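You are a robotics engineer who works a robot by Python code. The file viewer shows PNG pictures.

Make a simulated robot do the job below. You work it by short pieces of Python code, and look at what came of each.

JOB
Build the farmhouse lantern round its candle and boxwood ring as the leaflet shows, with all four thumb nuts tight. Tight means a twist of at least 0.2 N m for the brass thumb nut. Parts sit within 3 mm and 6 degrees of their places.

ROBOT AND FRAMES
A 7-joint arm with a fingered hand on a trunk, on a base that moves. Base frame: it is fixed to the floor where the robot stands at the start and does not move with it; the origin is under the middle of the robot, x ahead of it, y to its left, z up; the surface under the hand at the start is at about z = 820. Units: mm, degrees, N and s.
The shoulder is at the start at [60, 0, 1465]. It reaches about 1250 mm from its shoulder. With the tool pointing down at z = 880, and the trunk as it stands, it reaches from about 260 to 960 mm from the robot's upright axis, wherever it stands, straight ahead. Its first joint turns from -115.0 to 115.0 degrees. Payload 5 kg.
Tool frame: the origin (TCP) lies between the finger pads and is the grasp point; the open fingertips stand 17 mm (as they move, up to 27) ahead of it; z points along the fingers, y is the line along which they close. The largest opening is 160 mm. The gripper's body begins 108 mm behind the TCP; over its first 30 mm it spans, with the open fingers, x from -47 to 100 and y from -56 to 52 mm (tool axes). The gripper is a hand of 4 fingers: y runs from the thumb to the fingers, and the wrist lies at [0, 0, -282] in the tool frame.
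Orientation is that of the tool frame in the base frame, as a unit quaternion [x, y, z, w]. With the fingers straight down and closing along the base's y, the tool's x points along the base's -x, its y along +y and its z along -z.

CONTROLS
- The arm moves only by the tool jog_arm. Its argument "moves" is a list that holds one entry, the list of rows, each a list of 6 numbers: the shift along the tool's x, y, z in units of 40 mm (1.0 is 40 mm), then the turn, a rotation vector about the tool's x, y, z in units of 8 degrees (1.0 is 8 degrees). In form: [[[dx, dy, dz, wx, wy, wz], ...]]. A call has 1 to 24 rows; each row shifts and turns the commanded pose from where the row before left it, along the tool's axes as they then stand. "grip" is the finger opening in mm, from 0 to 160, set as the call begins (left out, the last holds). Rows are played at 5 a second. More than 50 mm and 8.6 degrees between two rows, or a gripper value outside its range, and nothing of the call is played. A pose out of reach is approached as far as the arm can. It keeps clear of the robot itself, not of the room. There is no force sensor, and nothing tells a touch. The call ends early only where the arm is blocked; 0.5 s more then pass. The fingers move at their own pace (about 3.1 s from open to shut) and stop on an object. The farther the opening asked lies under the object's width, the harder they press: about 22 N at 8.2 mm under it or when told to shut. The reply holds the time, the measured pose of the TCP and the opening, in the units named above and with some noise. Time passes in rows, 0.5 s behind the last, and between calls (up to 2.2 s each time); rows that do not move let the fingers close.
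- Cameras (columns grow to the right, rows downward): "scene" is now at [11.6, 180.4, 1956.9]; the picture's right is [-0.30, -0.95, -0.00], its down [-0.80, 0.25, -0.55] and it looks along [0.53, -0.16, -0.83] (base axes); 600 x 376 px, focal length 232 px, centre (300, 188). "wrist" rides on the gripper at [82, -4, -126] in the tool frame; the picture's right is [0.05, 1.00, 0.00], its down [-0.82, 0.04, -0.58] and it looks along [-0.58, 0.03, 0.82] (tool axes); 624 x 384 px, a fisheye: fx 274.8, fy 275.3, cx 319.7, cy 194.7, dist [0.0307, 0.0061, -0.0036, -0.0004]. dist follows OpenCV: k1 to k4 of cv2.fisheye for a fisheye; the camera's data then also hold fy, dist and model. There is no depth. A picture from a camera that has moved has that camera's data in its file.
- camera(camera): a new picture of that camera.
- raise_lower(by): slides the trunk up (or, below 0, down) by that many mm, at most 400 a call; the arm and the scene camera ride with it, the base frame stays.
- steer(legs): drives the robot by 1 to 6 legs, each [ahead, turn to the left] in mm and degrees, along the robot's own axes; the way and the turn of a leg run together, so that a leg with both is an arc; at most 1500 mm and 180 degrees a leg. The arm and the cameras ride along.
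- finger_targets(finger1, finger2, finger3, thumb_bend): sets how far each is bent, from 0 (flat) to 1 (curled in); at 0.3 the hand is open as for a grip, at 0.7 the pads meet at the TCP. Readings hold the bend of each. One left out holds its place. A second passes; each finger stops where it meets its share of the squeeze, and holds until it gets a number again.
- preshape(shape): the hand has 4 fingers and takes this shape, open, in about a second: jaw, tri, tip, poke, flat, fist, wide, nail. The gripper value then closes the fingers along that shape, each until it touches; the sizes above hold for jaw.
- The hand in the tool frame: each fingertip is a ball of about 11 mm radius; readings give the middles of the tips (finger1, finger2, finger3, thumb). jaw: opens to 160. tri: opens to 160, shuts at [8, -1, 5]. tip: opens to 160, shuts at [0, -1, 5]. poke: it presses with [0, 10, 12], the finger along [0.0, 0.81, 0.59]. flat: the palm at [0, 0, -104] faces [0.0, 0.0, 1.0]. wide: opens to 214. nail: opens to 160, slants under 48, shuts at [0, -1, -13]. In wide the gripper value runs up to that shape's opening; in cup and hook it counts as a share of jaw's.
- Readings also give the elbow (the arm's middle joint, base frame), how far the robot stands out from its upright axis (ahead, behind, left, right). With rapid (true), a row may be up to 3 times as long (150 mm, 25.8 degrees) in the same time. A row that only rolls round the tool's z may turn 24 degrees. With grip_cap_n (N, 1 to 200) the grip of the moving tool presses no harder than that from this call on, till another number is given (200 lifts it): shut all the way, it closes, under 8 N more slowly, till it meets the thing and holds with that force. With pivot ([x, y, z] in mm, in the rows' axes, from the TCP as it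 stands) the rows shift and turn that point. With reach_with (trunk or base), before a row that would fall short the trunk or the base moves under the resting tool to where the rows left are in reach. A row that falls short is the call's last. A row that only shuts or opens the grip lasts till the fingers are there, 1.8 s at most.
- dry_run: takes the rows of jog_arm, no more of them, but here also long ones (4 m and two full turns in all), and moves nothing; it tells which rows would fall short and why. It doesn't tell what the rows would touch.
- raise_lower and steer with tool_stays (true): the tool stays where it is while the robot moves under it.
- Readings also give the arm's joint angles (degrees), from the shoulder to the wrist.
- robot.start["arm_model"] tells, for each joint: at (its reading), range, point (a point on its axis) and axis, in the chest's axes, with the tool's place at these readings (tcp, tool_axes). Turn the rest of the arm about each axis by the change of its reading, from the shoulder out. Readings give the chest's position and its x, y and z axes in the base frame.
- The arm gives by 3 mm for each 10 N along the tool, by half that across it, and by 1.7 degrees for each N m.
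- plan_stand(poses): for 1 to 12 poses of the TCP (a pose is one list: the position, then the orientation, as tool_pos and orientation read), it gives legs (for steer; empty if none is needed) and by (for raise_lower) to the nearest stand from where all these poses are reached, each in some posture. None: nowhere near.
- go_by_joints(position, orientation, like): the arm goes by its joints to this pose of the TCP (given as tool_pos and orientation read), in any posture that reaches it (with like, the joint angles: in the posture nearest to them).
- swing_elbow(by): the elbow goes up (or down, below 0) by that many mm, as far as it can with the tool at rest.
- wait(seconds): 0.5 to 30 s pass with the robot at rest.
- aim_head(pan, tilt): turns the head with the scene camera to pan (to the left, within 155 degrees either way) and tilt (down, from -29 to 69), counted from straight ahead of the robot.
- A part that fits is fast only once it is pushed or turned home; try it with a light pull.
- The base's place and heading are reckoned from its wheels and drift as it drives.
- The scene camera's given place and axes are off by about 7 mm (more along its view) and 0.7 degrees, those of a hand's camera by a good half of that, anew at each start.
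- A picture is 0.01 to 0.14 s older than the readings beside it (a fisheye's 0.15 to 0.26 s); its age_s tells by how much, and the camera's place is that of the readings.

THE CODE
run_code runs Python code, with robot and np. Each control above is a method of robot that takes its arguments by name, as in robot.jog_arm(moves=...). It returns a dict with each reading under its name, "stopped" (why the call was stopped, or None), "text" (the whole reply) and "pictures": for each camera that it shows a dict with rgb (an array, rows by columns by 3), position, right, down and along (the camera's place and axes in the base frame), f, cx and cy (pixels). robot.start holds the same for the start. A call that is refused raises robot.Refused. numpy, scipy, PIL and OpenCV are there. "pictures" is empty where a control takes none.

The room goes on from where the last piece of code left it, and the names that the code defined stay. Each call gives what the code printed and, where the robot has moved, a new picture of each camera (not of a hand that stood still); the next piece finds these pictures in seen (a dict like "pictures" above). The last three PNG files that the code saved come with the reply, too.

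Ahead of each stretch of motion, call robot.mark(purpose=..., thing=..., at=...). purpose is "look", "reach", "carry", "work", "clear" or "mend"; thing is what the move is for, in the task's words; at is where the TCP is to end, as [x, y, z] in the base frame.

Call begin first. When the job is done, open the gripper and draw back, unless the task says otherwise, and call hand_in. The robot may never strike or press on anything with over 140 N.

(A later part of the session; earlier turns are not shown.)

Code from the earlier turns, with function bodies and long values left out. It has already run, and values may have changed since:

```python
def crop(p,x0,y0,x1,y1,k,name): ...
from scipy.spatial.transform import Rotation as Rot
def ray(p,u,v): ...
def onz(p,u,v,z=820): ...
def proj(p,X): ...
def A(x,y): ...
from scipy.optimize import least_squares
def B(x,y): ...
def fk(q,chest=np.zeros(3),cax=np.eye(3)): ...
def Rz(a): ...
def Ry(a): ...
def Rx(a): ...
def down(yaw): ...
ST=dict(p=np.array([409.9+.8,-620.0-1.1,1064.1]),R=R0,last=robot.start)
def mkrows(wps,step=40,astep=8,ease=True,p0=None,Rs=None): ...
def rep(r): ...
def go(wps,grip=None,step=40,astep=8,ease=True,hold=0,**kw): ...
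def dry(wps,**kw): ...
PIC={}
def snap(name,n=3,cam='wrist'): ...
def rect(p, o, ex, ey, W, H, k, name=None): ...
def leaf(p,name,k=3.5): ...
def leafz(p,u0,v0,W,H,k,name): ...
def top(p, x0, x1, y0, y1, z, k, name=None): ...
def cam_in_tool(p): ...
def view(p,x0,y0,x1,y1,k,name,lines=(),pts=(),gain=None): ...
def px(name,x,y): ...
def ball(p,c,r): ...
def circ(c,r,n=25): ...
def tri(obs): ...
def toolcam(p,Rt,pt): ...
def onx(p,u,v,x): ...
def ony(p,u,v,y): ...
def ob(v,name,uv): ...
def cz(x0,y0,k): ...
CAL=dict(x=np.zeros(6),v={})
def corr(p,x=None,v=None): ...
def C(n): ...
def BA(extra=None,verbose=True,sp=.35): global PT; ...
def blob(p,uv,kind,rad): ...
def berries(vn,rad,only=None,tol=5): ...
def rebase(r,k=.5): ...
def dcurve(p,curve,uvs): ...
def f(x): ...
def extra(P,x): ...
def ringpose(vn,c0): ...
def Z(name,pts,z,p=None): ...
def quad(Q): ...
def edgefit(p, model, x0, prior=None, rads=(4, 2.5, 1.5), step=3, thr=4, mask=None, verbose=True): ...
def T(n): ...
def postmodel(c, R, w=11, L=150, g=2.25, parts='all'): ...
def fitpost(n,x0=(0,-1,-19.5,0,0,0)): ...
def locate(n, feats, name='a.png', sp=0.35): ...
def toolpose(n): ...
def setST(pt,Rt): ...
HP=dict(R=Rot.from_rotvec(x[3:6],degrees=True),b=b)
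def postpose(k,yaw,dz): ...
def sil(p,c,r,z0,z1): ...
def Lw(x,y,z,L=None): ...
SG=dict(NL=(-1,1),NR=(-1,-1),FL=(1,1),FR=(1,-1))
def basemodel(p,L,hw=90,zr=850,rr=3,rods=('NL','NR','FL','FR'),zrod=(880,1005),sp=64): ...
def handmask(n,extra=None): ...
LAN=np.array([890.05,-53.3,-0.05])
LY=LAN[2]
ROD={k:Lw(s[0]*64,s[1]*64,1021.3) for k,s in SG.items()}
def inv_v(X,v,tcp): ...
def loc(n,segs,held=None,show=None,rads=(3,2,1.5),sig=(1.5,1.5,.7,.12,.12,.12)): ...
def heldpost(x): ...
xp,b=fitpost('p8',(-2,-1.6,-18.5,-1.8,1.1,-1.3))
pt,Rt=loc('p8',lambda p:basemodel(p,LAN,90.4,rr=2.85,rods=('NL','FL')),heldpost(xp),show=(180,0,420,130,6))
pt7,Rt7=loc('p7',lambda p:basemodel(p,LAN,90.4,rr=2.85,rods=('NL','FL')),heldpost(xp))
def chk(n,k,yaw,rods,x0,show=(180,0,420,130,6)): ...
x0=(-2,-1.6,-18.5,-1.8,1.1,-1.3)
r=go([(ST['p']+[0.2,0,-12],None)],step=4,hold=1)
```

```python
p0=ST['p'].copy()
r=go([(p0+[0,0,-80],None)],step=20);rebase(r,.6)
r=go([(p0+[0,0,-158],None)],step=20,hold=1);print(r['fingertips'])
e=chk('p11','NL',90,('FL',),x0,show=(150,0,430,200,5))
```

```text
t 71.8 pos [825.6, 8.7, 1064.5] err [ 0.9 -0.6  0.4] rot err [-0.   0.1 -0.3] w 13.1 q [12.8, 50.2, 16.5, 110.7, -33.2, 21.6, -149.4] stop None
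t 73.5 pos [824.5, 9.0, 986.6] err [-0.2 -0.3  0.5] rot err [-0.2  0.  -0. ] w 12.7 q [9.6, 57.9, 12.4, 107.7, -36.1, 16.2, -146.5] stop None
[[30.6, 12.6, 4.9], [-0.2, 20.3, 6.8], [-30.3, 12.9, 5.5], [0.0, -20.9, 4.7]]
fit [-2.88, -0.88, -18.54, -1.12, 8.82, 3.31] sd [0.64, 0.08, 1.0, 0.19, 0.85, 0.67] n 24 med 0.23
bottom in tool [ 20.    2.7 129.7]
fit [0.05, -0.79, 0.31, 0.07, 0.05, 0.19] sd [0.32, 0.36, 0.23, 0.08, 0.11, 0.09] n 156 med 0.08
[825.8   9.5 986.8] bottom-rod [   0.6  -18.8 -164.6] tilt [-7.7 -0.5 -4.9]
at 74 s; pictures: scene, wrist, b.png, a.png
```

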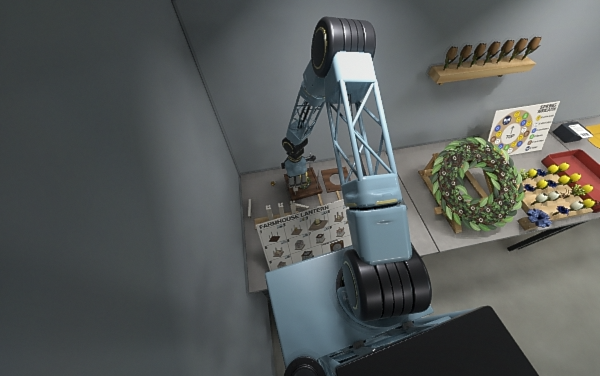

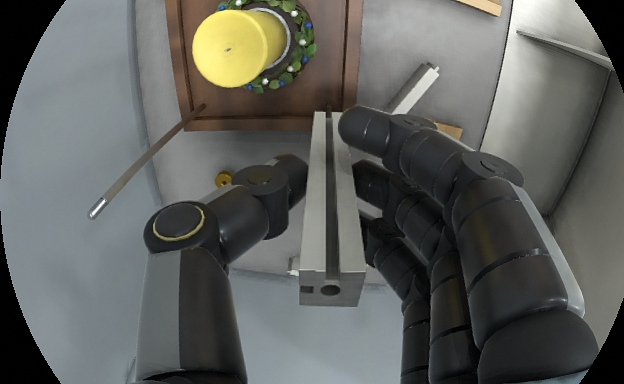

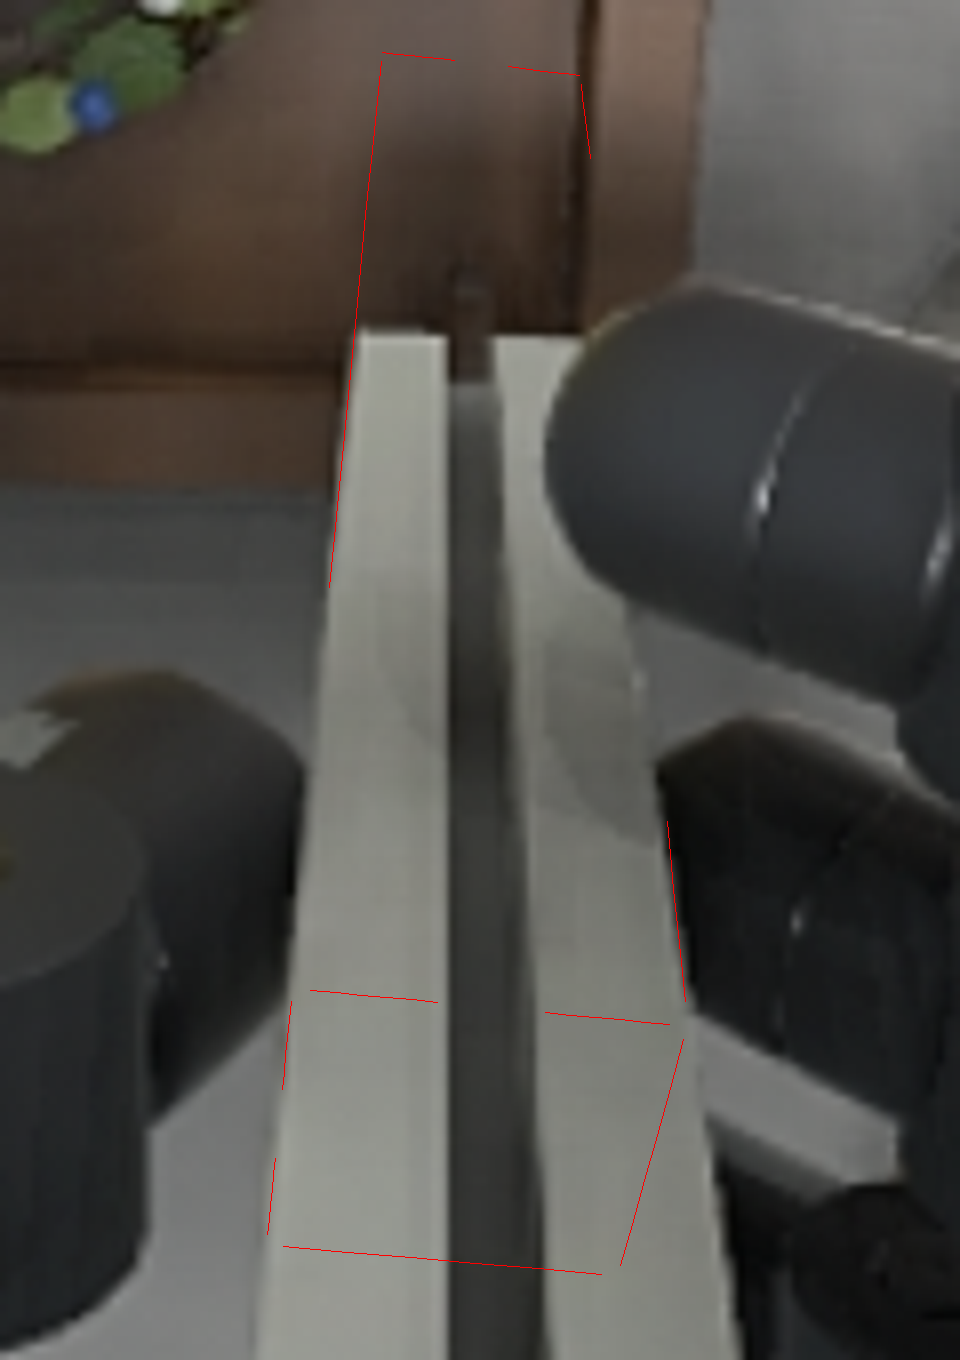

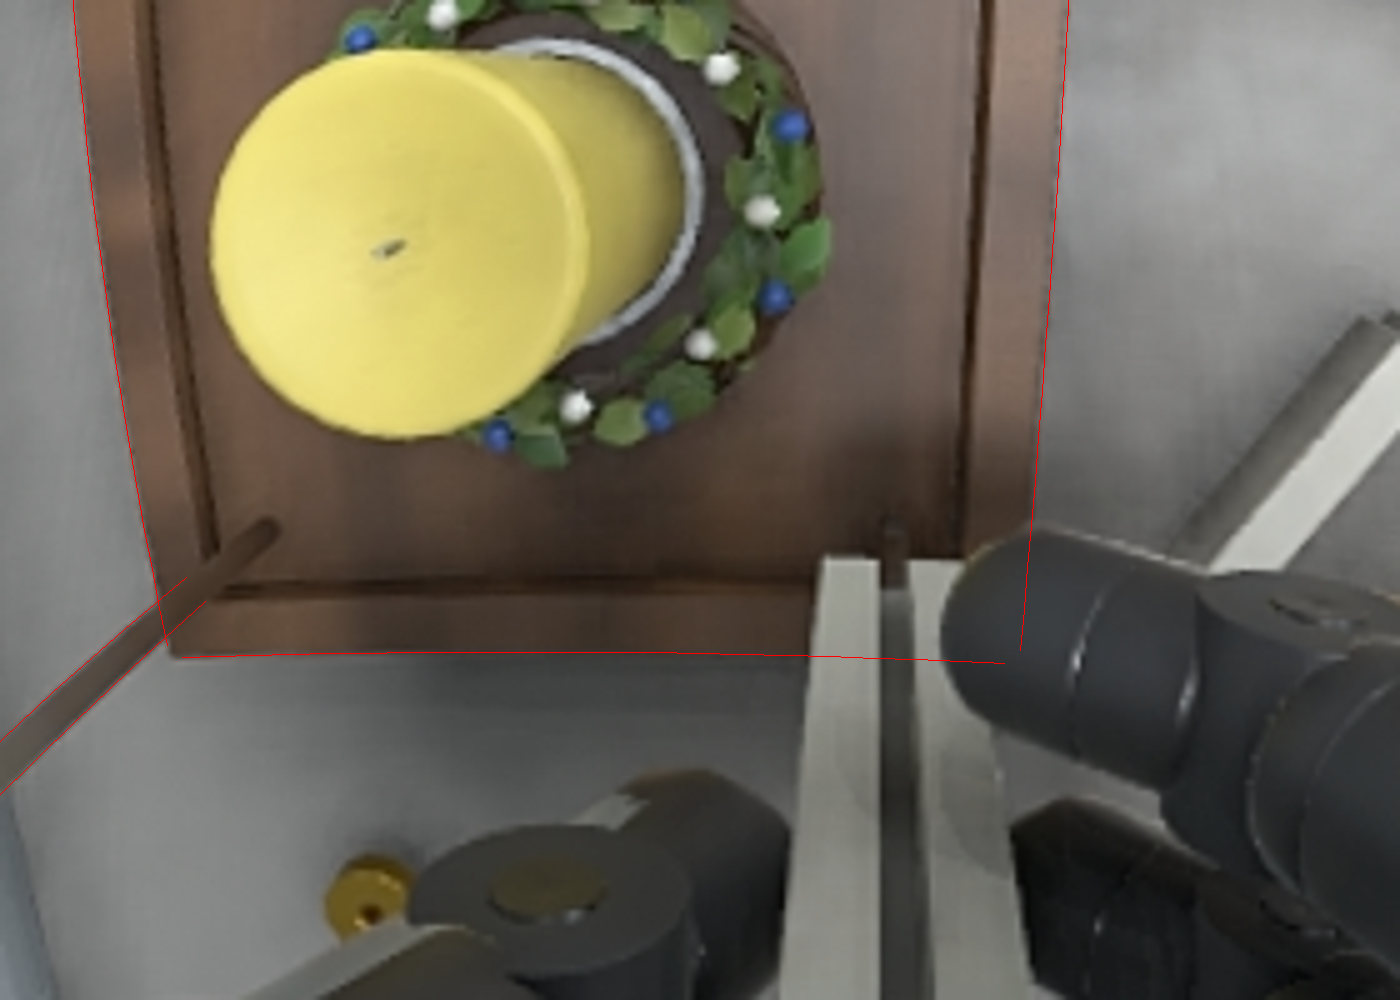

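```python
q=T('p11')
view(q,270,90,390,320,5.5,'c.png',gain=.8)
cs=np.array([[299.3,270.5],[365.5,272],[358.5,306],[300,304.5]])
def f(x):
    R=Rot.from_rotvec(x[3:],degrees=True);P=lambda a,b_,z:x[:3]+R.apply([a,b_,z])
    return np.r_[(proj(q,[P(11,-11,0),P(11,11,0),P(-11,11,0),P(-11,-11,0),P(11,-11,150)])-np.r_[cs,[[314.3,111.3]]]).ravel(),x[3:]*.3]
rr=least_squares(f,[0,0,-60,0,0,0]);print(rr.x,rr.fun)
xp,b=fitpost('p11',rr.x)
view(q,270,90,390,320,5.5,'b.png',lines=postmodel(xp[:3],Rot.from_rotvec(xp[3:],degrees=True)),gain=.8)
pt,Rt=toolpose('p11');print('bottom',pt+Rt.apply(b)-ROD['NL'],'top',pt+Rt.apply(xp[:3])-ROD['NL'],(Rt*Rot.from_rotvec(xp[3:],degrees=True)*down(90).inv()).as_rotvec(degrees=True))
```

```text
[ -3.9  -0.9 -61.6  -1.3   1.6  -1.4] [-0.4 -0.1  0.6 -0.1 -0.9 -0.1  0.6  0.3  0.   0.  -0.4  0.5 -0.4]
fit [-2.89, -1.32, -62.35, -1.22, 1.42, -0.31] sd [0.17, 0.04, 0.12, 0.05, 0.08, 0.25] n 91 med 0.12
bottom in tool [ 0.8  1.9 87.6]
bottom [   0.6   -0.4 -122.1] top [-0.9  0.4 27.9] [-0.3 -0.6 -1.2]
at 74 s; pictures: c.png, b.png
```

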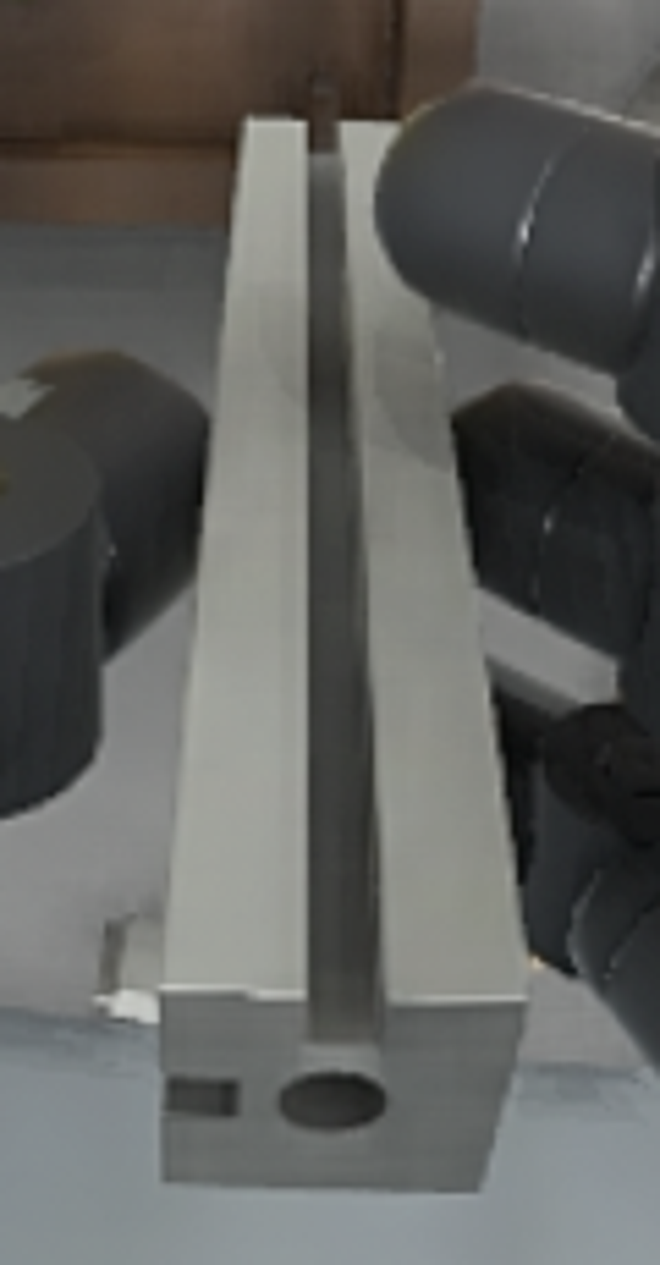

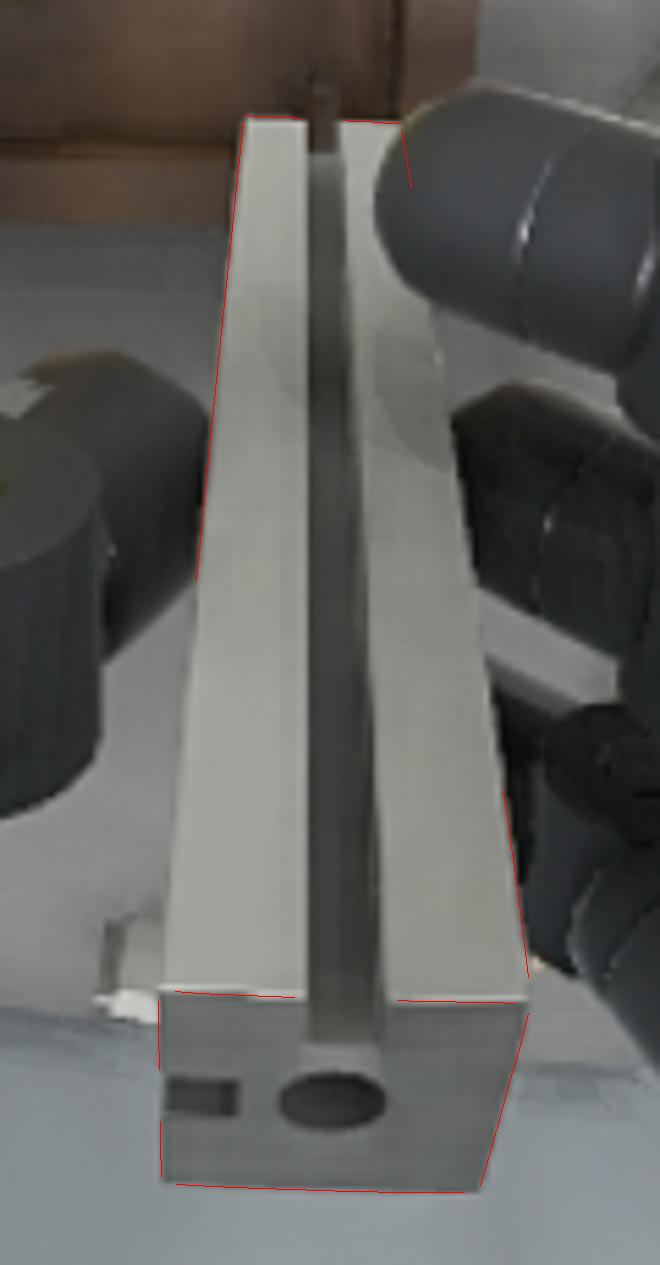

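```python
setST(pt,Rt)
r=go([(pt+[0.9,0,-2],None),(pt+[0.9,0,-22],None)],step=6,hold=1);print(r['fingertips'])
p=snap('p12',6)
view(T('p12'),240,60,420,384,4,'c.png',lines=postmodel(xp[:3],Rot.from_rotvec(xp[3:],degrees=True)),gain=.8)
```

```text
t 75.0 pos [826.2, 9.5, 964.1] err [-0.5  0.  -0.7] rot err [-0.2 -0.1 -0.2] w 13.6 q [8.7, 60.2, 11.3, 106.4, -36.8, 14.9, -145.8] stop None
[[29.7, 14.4, 4.9], [-0.2, 20.3, 6.8], [-30.2, 13.8, 4.5], [1.0, -20.9, 3.7]]
at 75 s; pictures: scene, wrist, c.png
```

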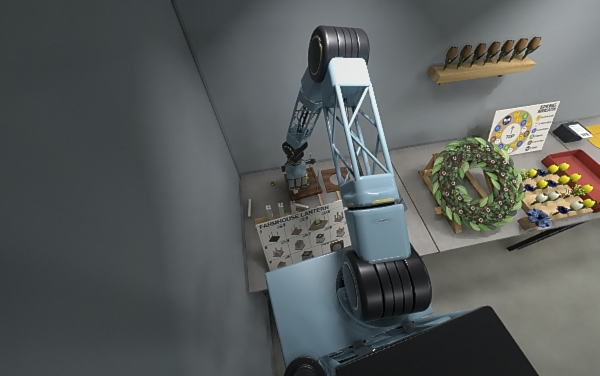

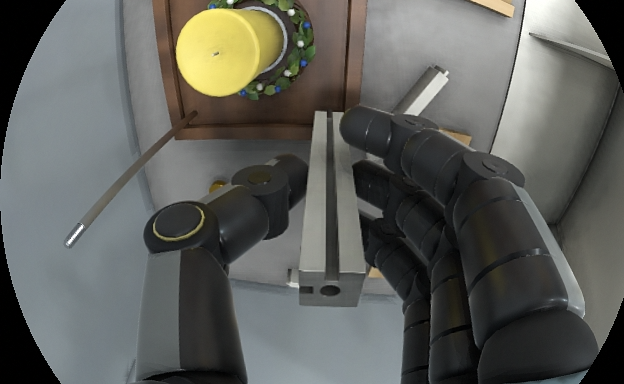

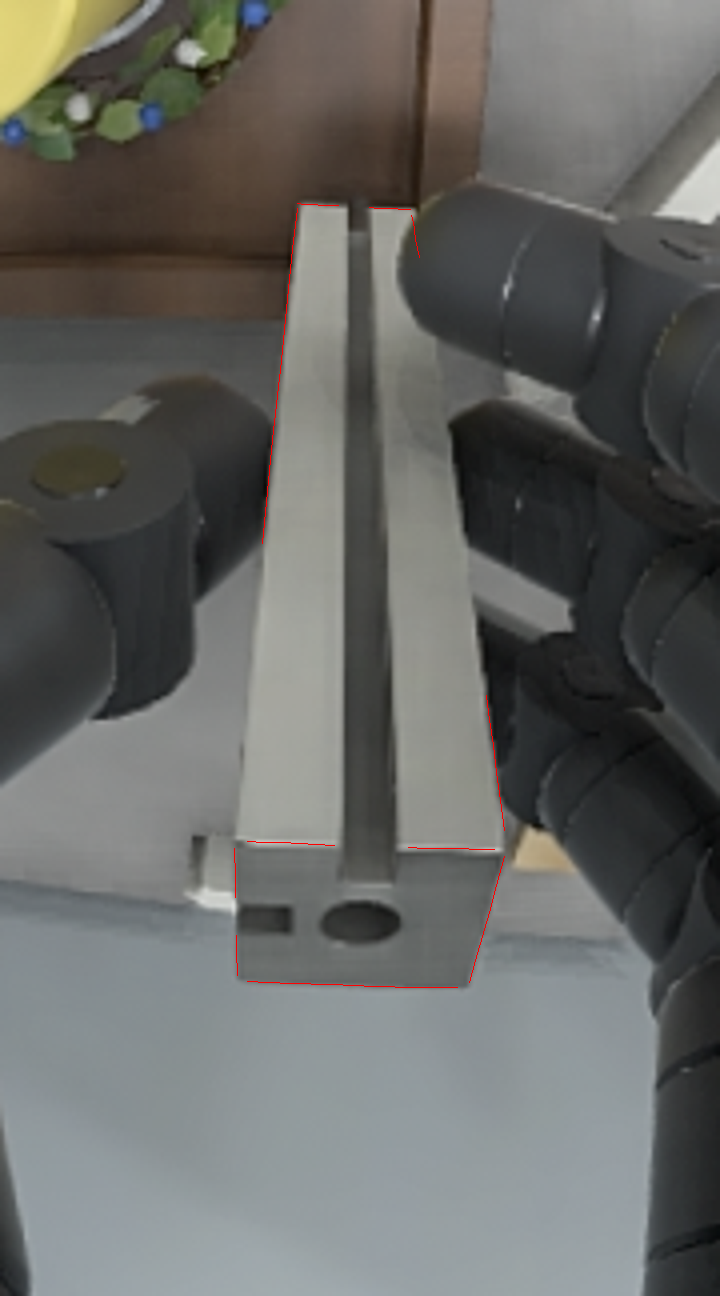

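```python
r=go([(ST['p']+[0,0,-34],None)],step=8,hold=1);print(r['fingertips'])
snap('p13',6);xp,b=fitpost('p13',xp)
pt,Rt=loc('p13',lambda p:basemodel(p,LAN,90.4,rr=2.85,rods=('FL',)),heldpost(xp),show=(240,50,420,330,5))
print('bottom',pt+Rt.apply(b)-ROD['NL'],'top',pt+Rt.apply(xp[:3])-ROD['NL'],(Rt*Rot.from_rotvec(xp[3:],degrees=True)*down(90).inv()).as_rotvec(degrees=True))
```

```text
t 76.9 pos [825.9, 8.6, 930.4] err [-0.8 -0.9 -0.4] rot err [-0.2 -0.1 -0.2] w 12.8 q [7.6, 63.6, 9.8, 104.6, -37.7, 12.8, -144.8] stop None
[[29.9, 13.5, 5.7], [0.2, 20.8, 6.5], [-29.9, 12.9, 5.1], [0.6, -20.6, 3.8]]
fit [-3.11, -1.91, -63.36, -1.55, 1.35, -1.27] sd [0.17, 0.04, 0.13, 0.05, 0.07, 0.27] n 85 med 0.12
bottom in tool [ 0.5  2.1 86.5]
fit [0.06, 1.33, -0.31, 0.04, 0.19, 0.07] sd [0.26, 0.28, 0.22, 0.08, 0.13, 0.07] n 207 med 0.07
bottom [   0.4   -0.3 -176.3] top [ -0.2   0.5 -26.3] [-0.3 -0.2 -0.2]
at 77 s; pictures: scene, wrist, b.png, a.png
```

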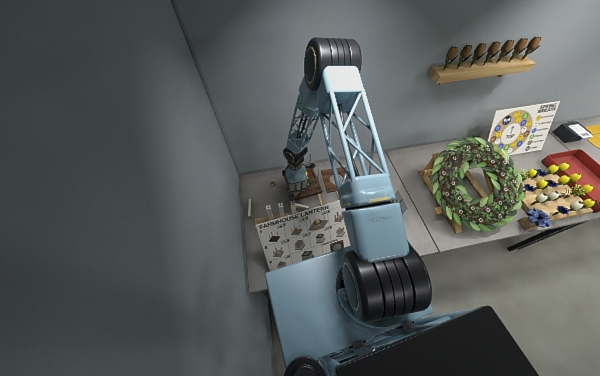

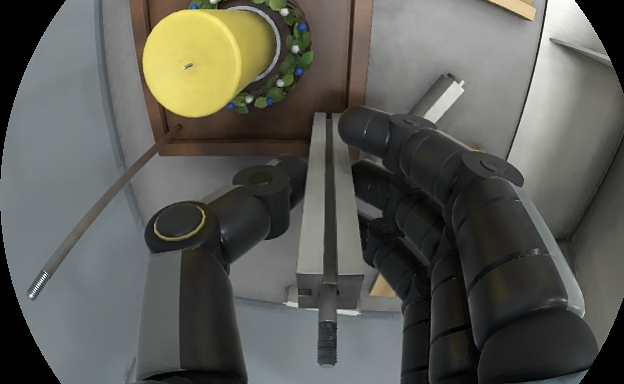

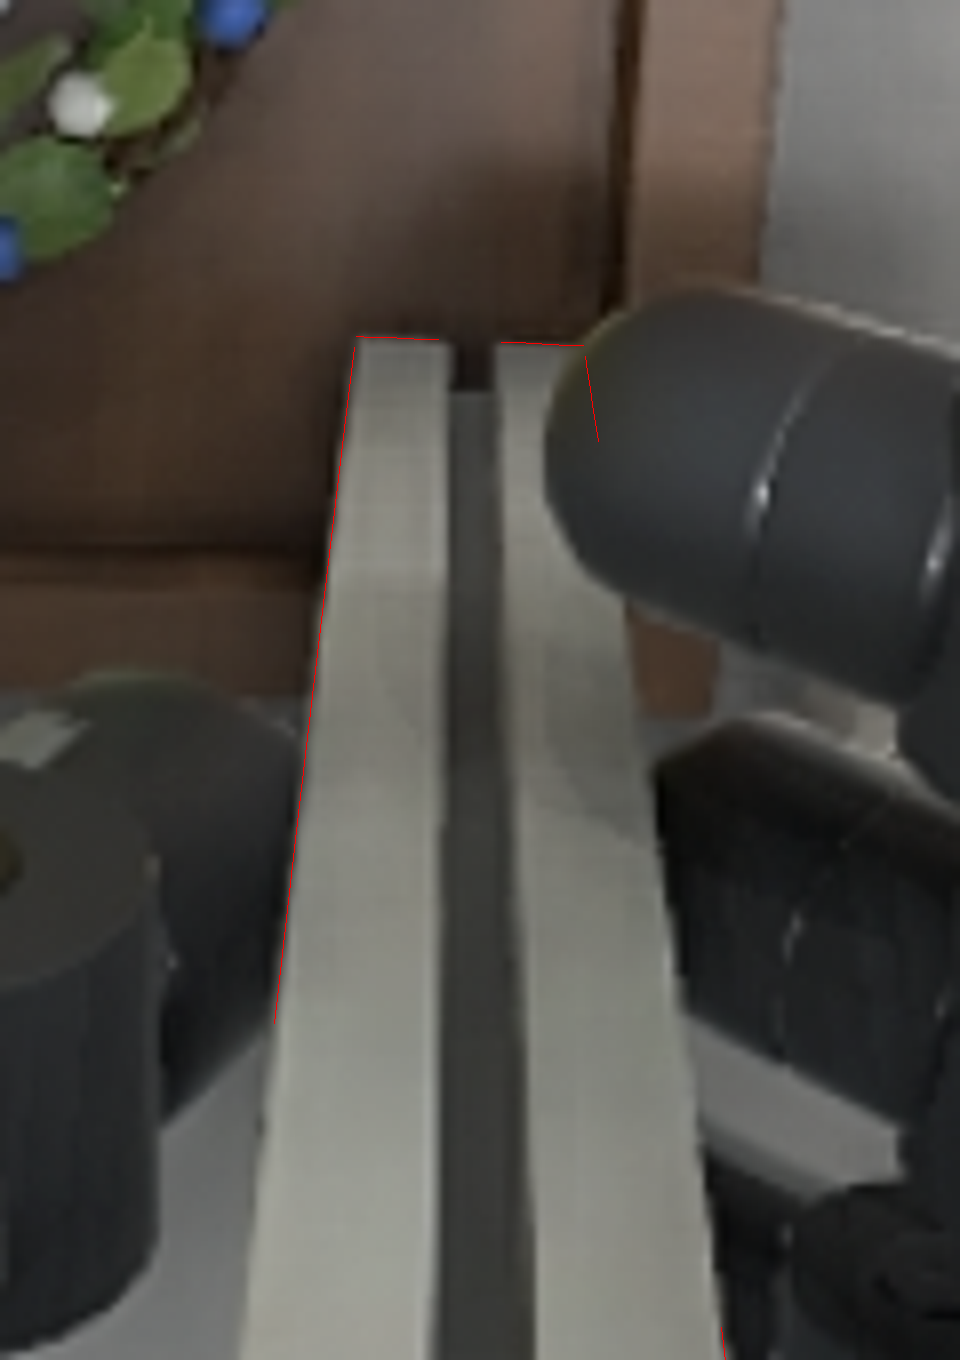

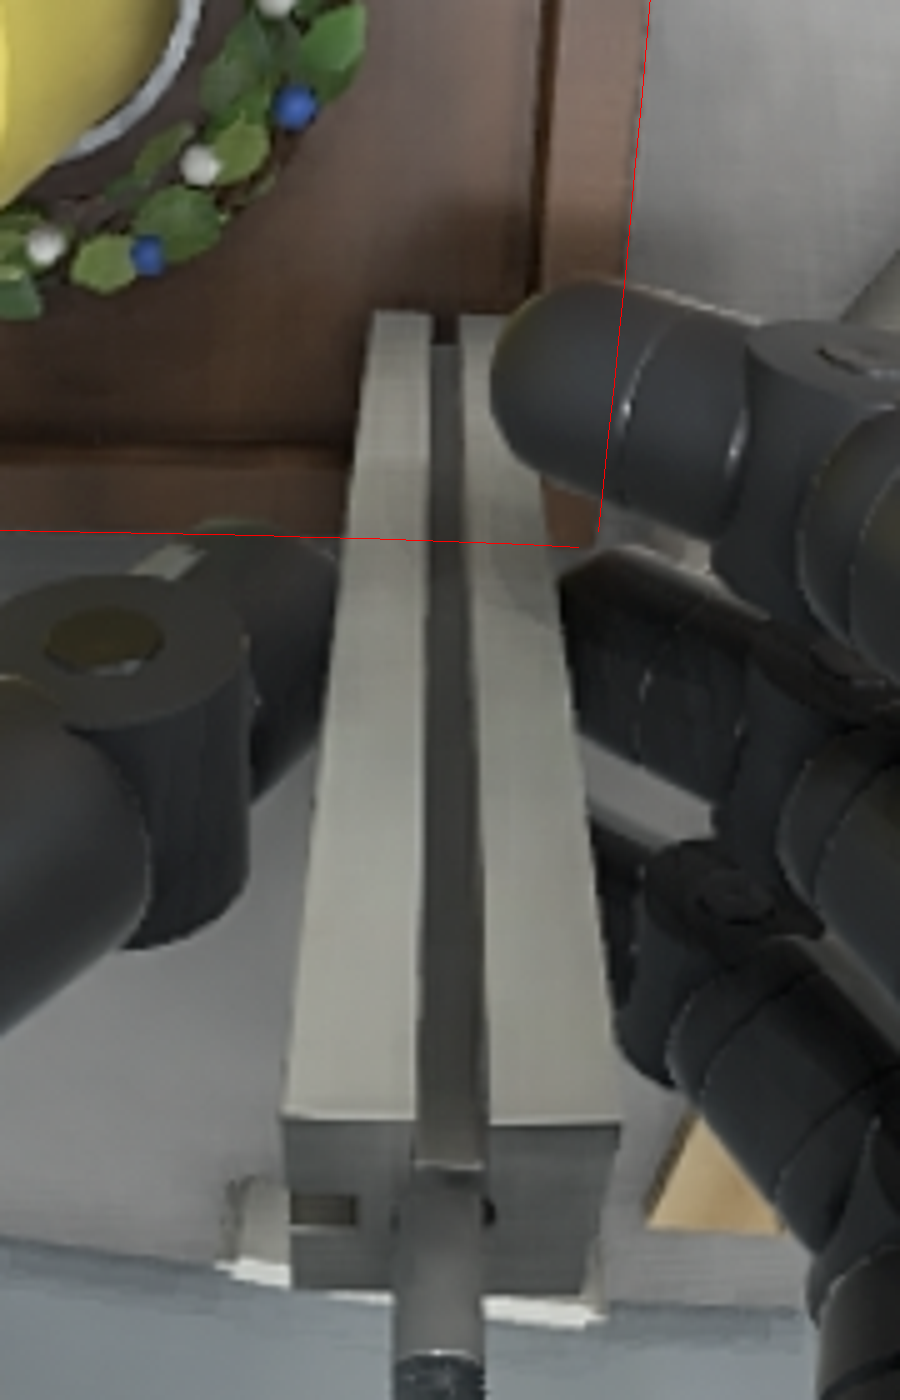

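```python
setST(pt,Rt)
robot.mark(purpose='clear',thing='corner post',at=[826,10,1050])
r=go([(ST['p'],None)],grip=46,hold=1)
robot.mark(purpose='reach',thing='corner post',at=[716.8,176.2,955])
r=go([(ST['p']+[0,0,118],down(90)),([790,70,1060],None),([730,160,1035],down(84)),([717.5,176,1000],None)],hold=1);rebase(r)
def topfit(n,c,yaw):
    p=C(n);
    def m(x):
        P=lambda a,b_:np.r_[x[:2]+Rz(x[2]).apply([a,b_,0])[:2],980.7]
        return [(P(-11,-10),P(-11,10)),(P(-10,11),P(10,11)),(P(11,-10),P(11,-3.5)),(P(11,10),P(11,3.5)),(P(-10,-11),P(-3.5,-11)),(P(10,-11),P(3.5,-11))]+[(P(3.5*np.cos(t),3.5*np.sin(t)),P(3.5*np.cos(t+.5),3.5*np.sin(t+.5))) for t in np.arange(0,6.2,.52)]
    x,L=edgefit(p,m,np.r_[c[:2],yaw],rads=(4,2.5,1.5),step=2)
    u,v=proj(p,np.r_[c[:2],980.7])[0].astype(int);view(p,u-70,max(v-110,0),u+70,v+50,6,'a.png',lines=L)
    return x
snap('q1',6);x=topfit('q1',PT['P3'],-6)
```

```text
t 78.7 pos [825.0, 8.7, 930.2] err [-0.9 -0.7 -1.3] rot err [-0.1 -0.1 -0.2] w 45.9 q [7.5, 63.7, 9.8, 104.6, -37.7, 12.8, -144.7] stop None
t 81.4 pos [717.6, 176.0, 997.1] err [ 0.1  0.  -2.9] rot err [-0.2 -0.2 -0.2] w 45.9 q [-14.4, 53.6, 5.6, 118.2, -30.1, 9.5, -126.4] stop None
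fit [718.77, 176.26, -6.76] sd [0.05, 0.06, 0.4] n 57 med 0.16
at 81 s; pictures: scene, wrist, a.png
```

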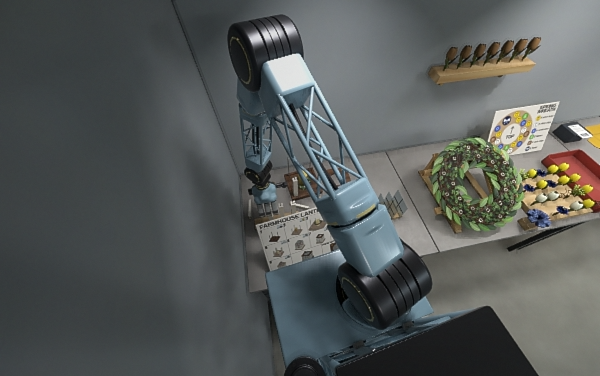

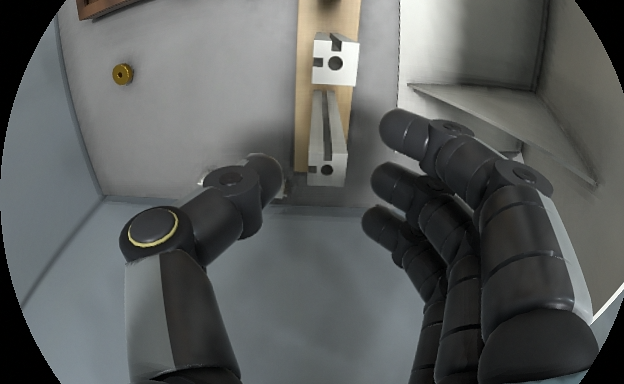

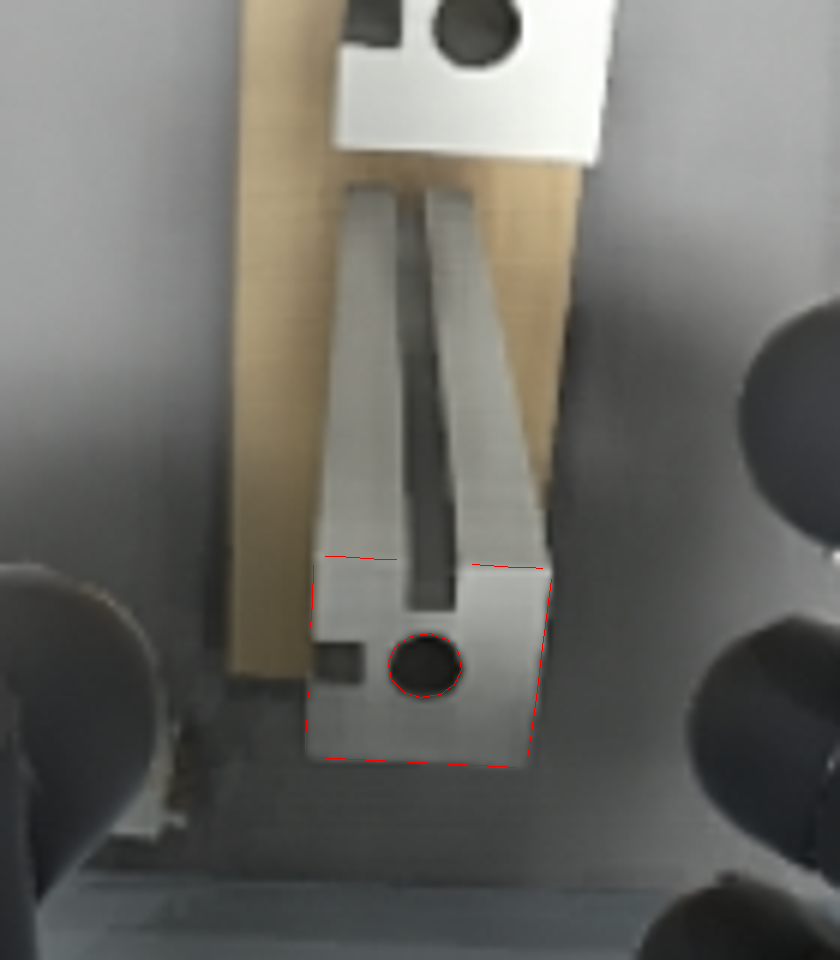

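```python
def grabpost(x,yaw,z=953):
    R=down(yaw);tp=np.r_[x[:2],0]+R.apply([0,1.3,0]);tp[2]=z
    r=go([(tp+[0,0,18],R),(tp,None)],step=20);rebase(r)
    return tp
tp=grabpost(x,83.7)
robot.mark(purpose='carry',thing='corner post',at=[954,11,967])
r=go([(ST['p'],None)],grip=10,hold=7);print(r['fingertips'])
p0=ST['p'].copy()
r=go([(p0+[0,0,70],None)],step=18)
r=go([(p0+[0,0,120],None),([740,160,1160],None),([850,70,1185],down(40)),([950,10.7,1165],down(0))],hold=2);rebase(r)
snap('q2',8);view(T('q2'),240,50,420,270,5.5,'c.png',gain=.8)
xp,b=fitpost('q2',(0,-1.3,-27,-1,1,0))
```

```text
t 82.6 pos [718.7, 177.6, 952.5] err [ 1.2  1.2 -0.5] rot err [-0.1 -0.2 -0.3] w 45.9 q [-16.1, 58.8, 3.6, 115.7, -30.8, 6.3, -124.9] stop None
t 85.6 pos [718.3, 177.4, 952.8] err [0.2 0.4 0. ] rot err [-0.  -0.1 -0.2] w 13.7 q [-16.2, 58.8, 3.5, 115.7, -30.8, 6.3, -124.8] stop None
[[30.1, 12.7, 4.9], [-0.6, 21.3, 7.3], [-30.1, 12.0, 5.0], [0.2, -19.6, 4.2]]
t 87.1 pos [717.4, 176.7, 1020.9] err [-0.7 -0.3 -1.9] rot err [-0.  -0.1 -0.2] w 12.1 q [-13.1, 50.9, 7.3, 119.3, -31.2, 11.4, -125.1] stop None
t 90.8 pos [949.5, 9.5, 1165.3] err [-0.5 -1.2  0.3] rot err [ 0.1 -0.1  0. ] w 12.5 q [-0.6, 48.5, 0.3, 90.2, -0.3, 41.2, -88.9] stop None
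fit [0.73, 1.08, -27.71, 1.01, -0.22, -0.52] sd [0.22, 0.07, 0.26, 0.07, 0.09, 0.31] n 69 med 0.12
bottom in tool [  0.1  -1.6 122.3]
at 91 s; pictures: scene, wrist, c.png, b.png
```

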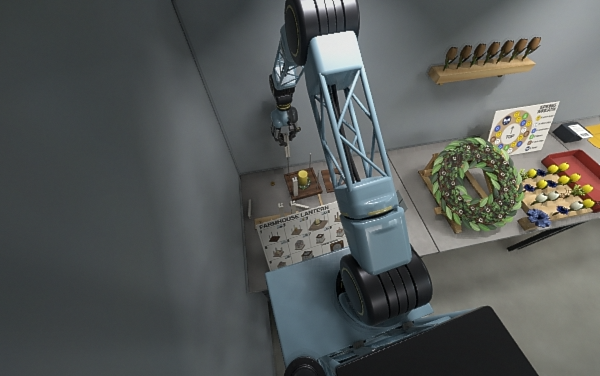

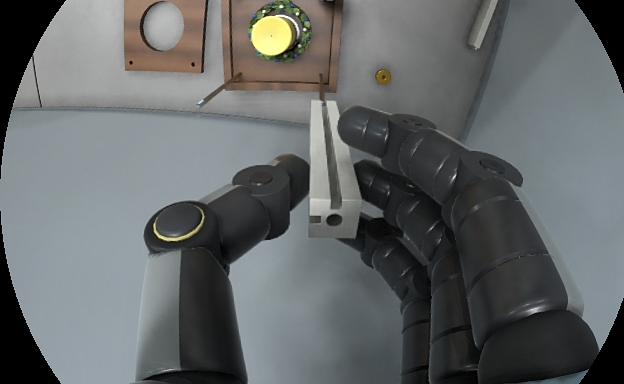

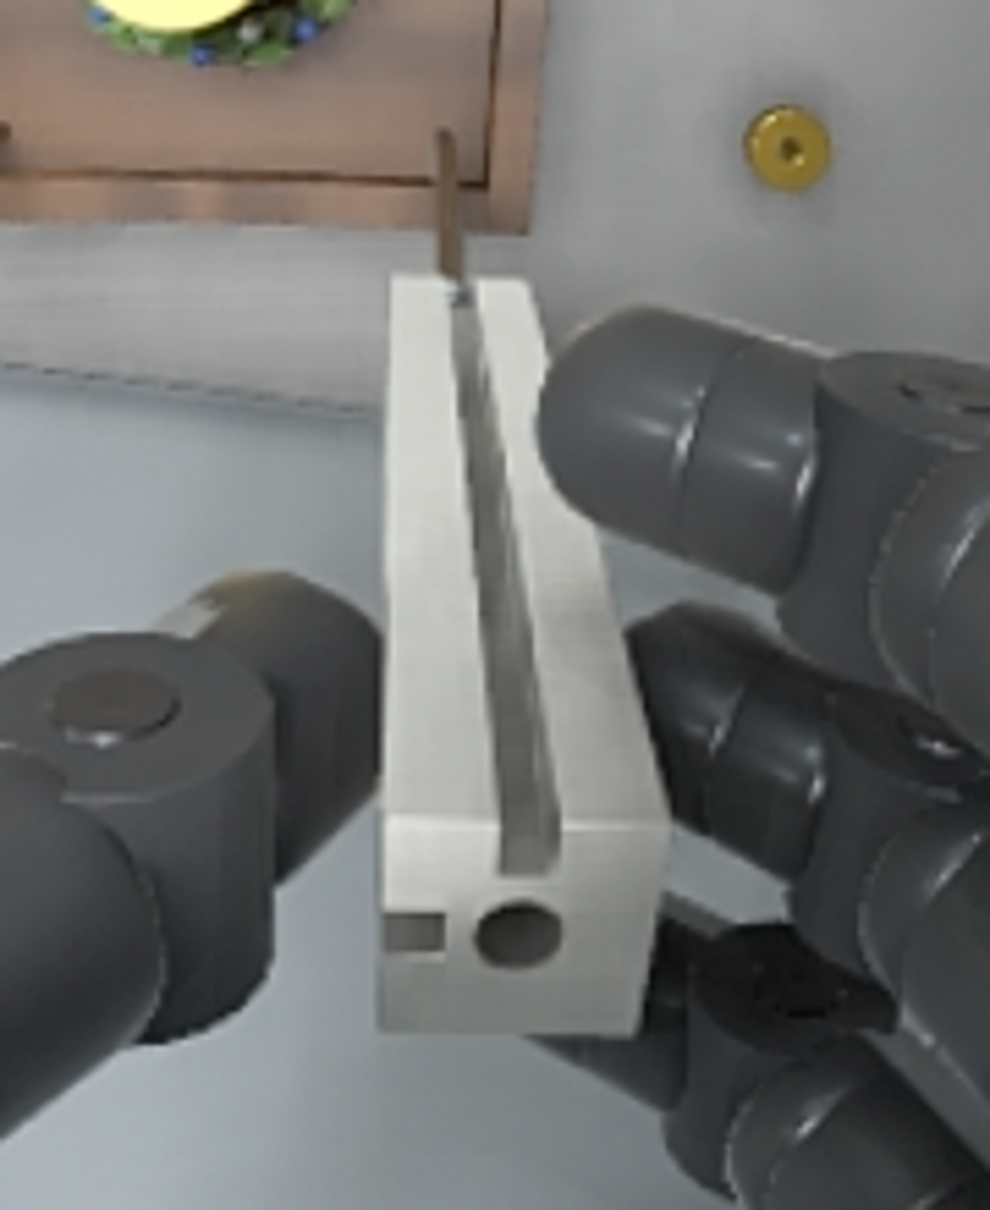

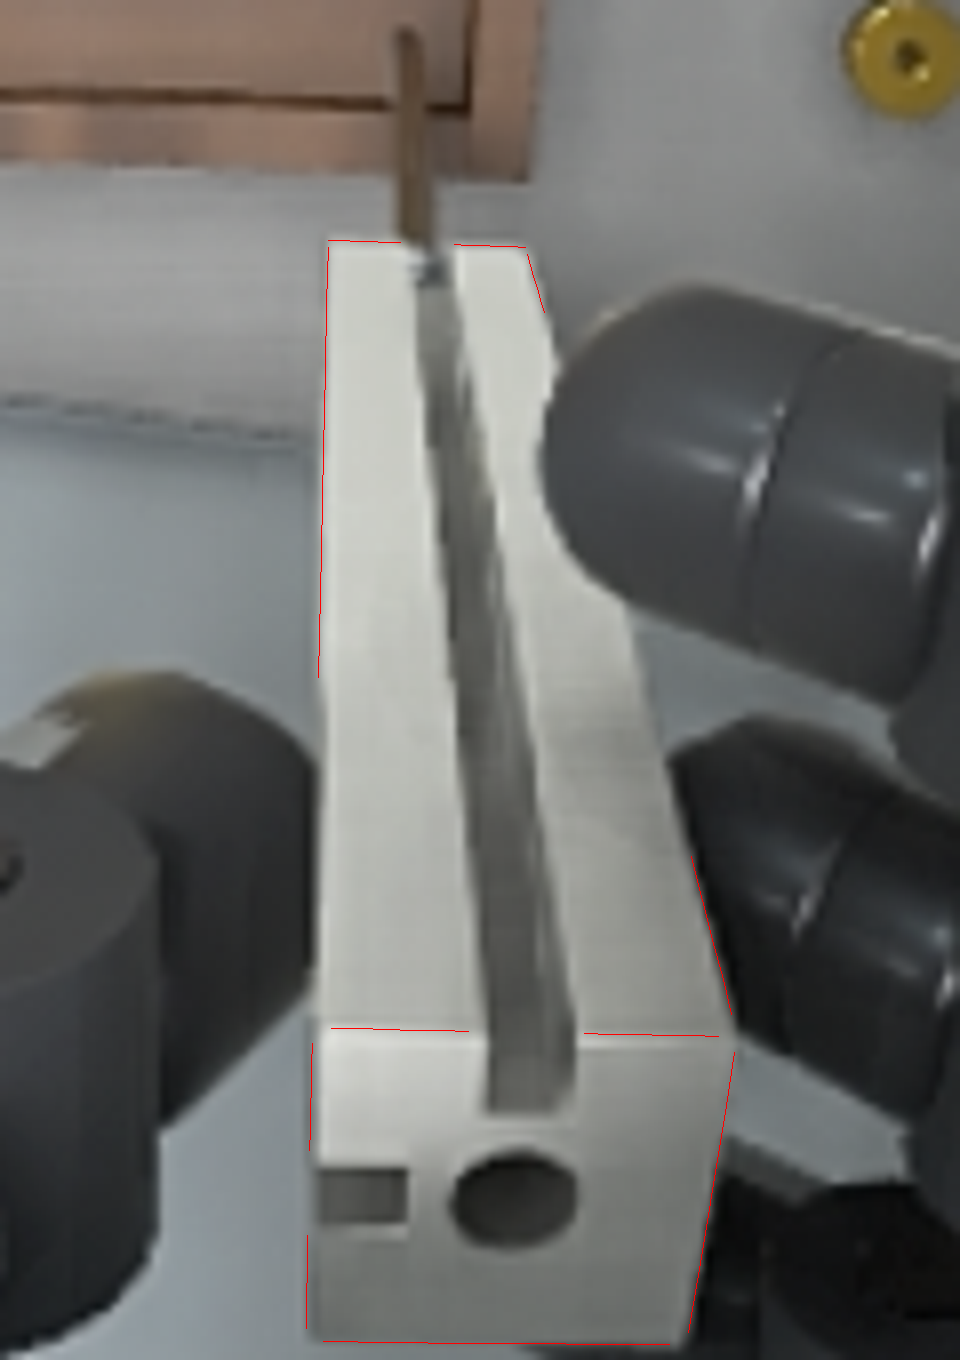

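```python
x0=xp.copy()
e=chk('q2','FL',0,('FL','FR'),x0)
r=go([postpose('FL',0,3)],step=8,hold=2)
e=chk('q3','FL',0,('FL','FR'),x0)
```

```text
fit [0.75, 1.07, -27.75, 1.0, -0.23, -0.52] sd [0.22, 0.07, 0.26, 0.07, 0.09, 0.31] n 69 med 0.12
bottom in tool [  0.1  -1.6 122.2]
fit [2.06, 1.24, -0.99, -0.05, -0.0, 0.32] sd [0.49, 0.46, 0.49, 0.09, 0.09, 0.1] n 117 med 0.1
[ 951.    12.2 1163.8] bottom-rod [-2.6 -0.1 20.3] tilt [-1.  -0.5  0.8]
t 92.3 pos [953.9, 9.4, 1148.3] err [-0.8 -0.7  1.8] rot err [ 0.3  0.3 -0. ] w 12.5 q [0.6, 50.5, 1.2, 88.7, 0.4, 41.4, -89.5] stop None
fit [-0.03, 1.2, -27.13, 1.16, 0.13, 0.5] sd [0.25, 0.07, 0.28, 0.07, 0.1, 0.37] n 67 med 0.2
bottom in tool [  0.3  -1.8 122.8]
fit [1.02, 1.37, -0.66, -0.02, -0.04, -0.06] sd [0.42, 0.4, 0.45, 0.08, 0.08, 0.08] n 121 med 0.14
[ 955.9   10.3 1147.9] bottom-rod [0.4 0.3 3.8] tilt [-0.   0.6 -1. ]
at 92 s; pictures: scene, wrist, b.png, a.png
```

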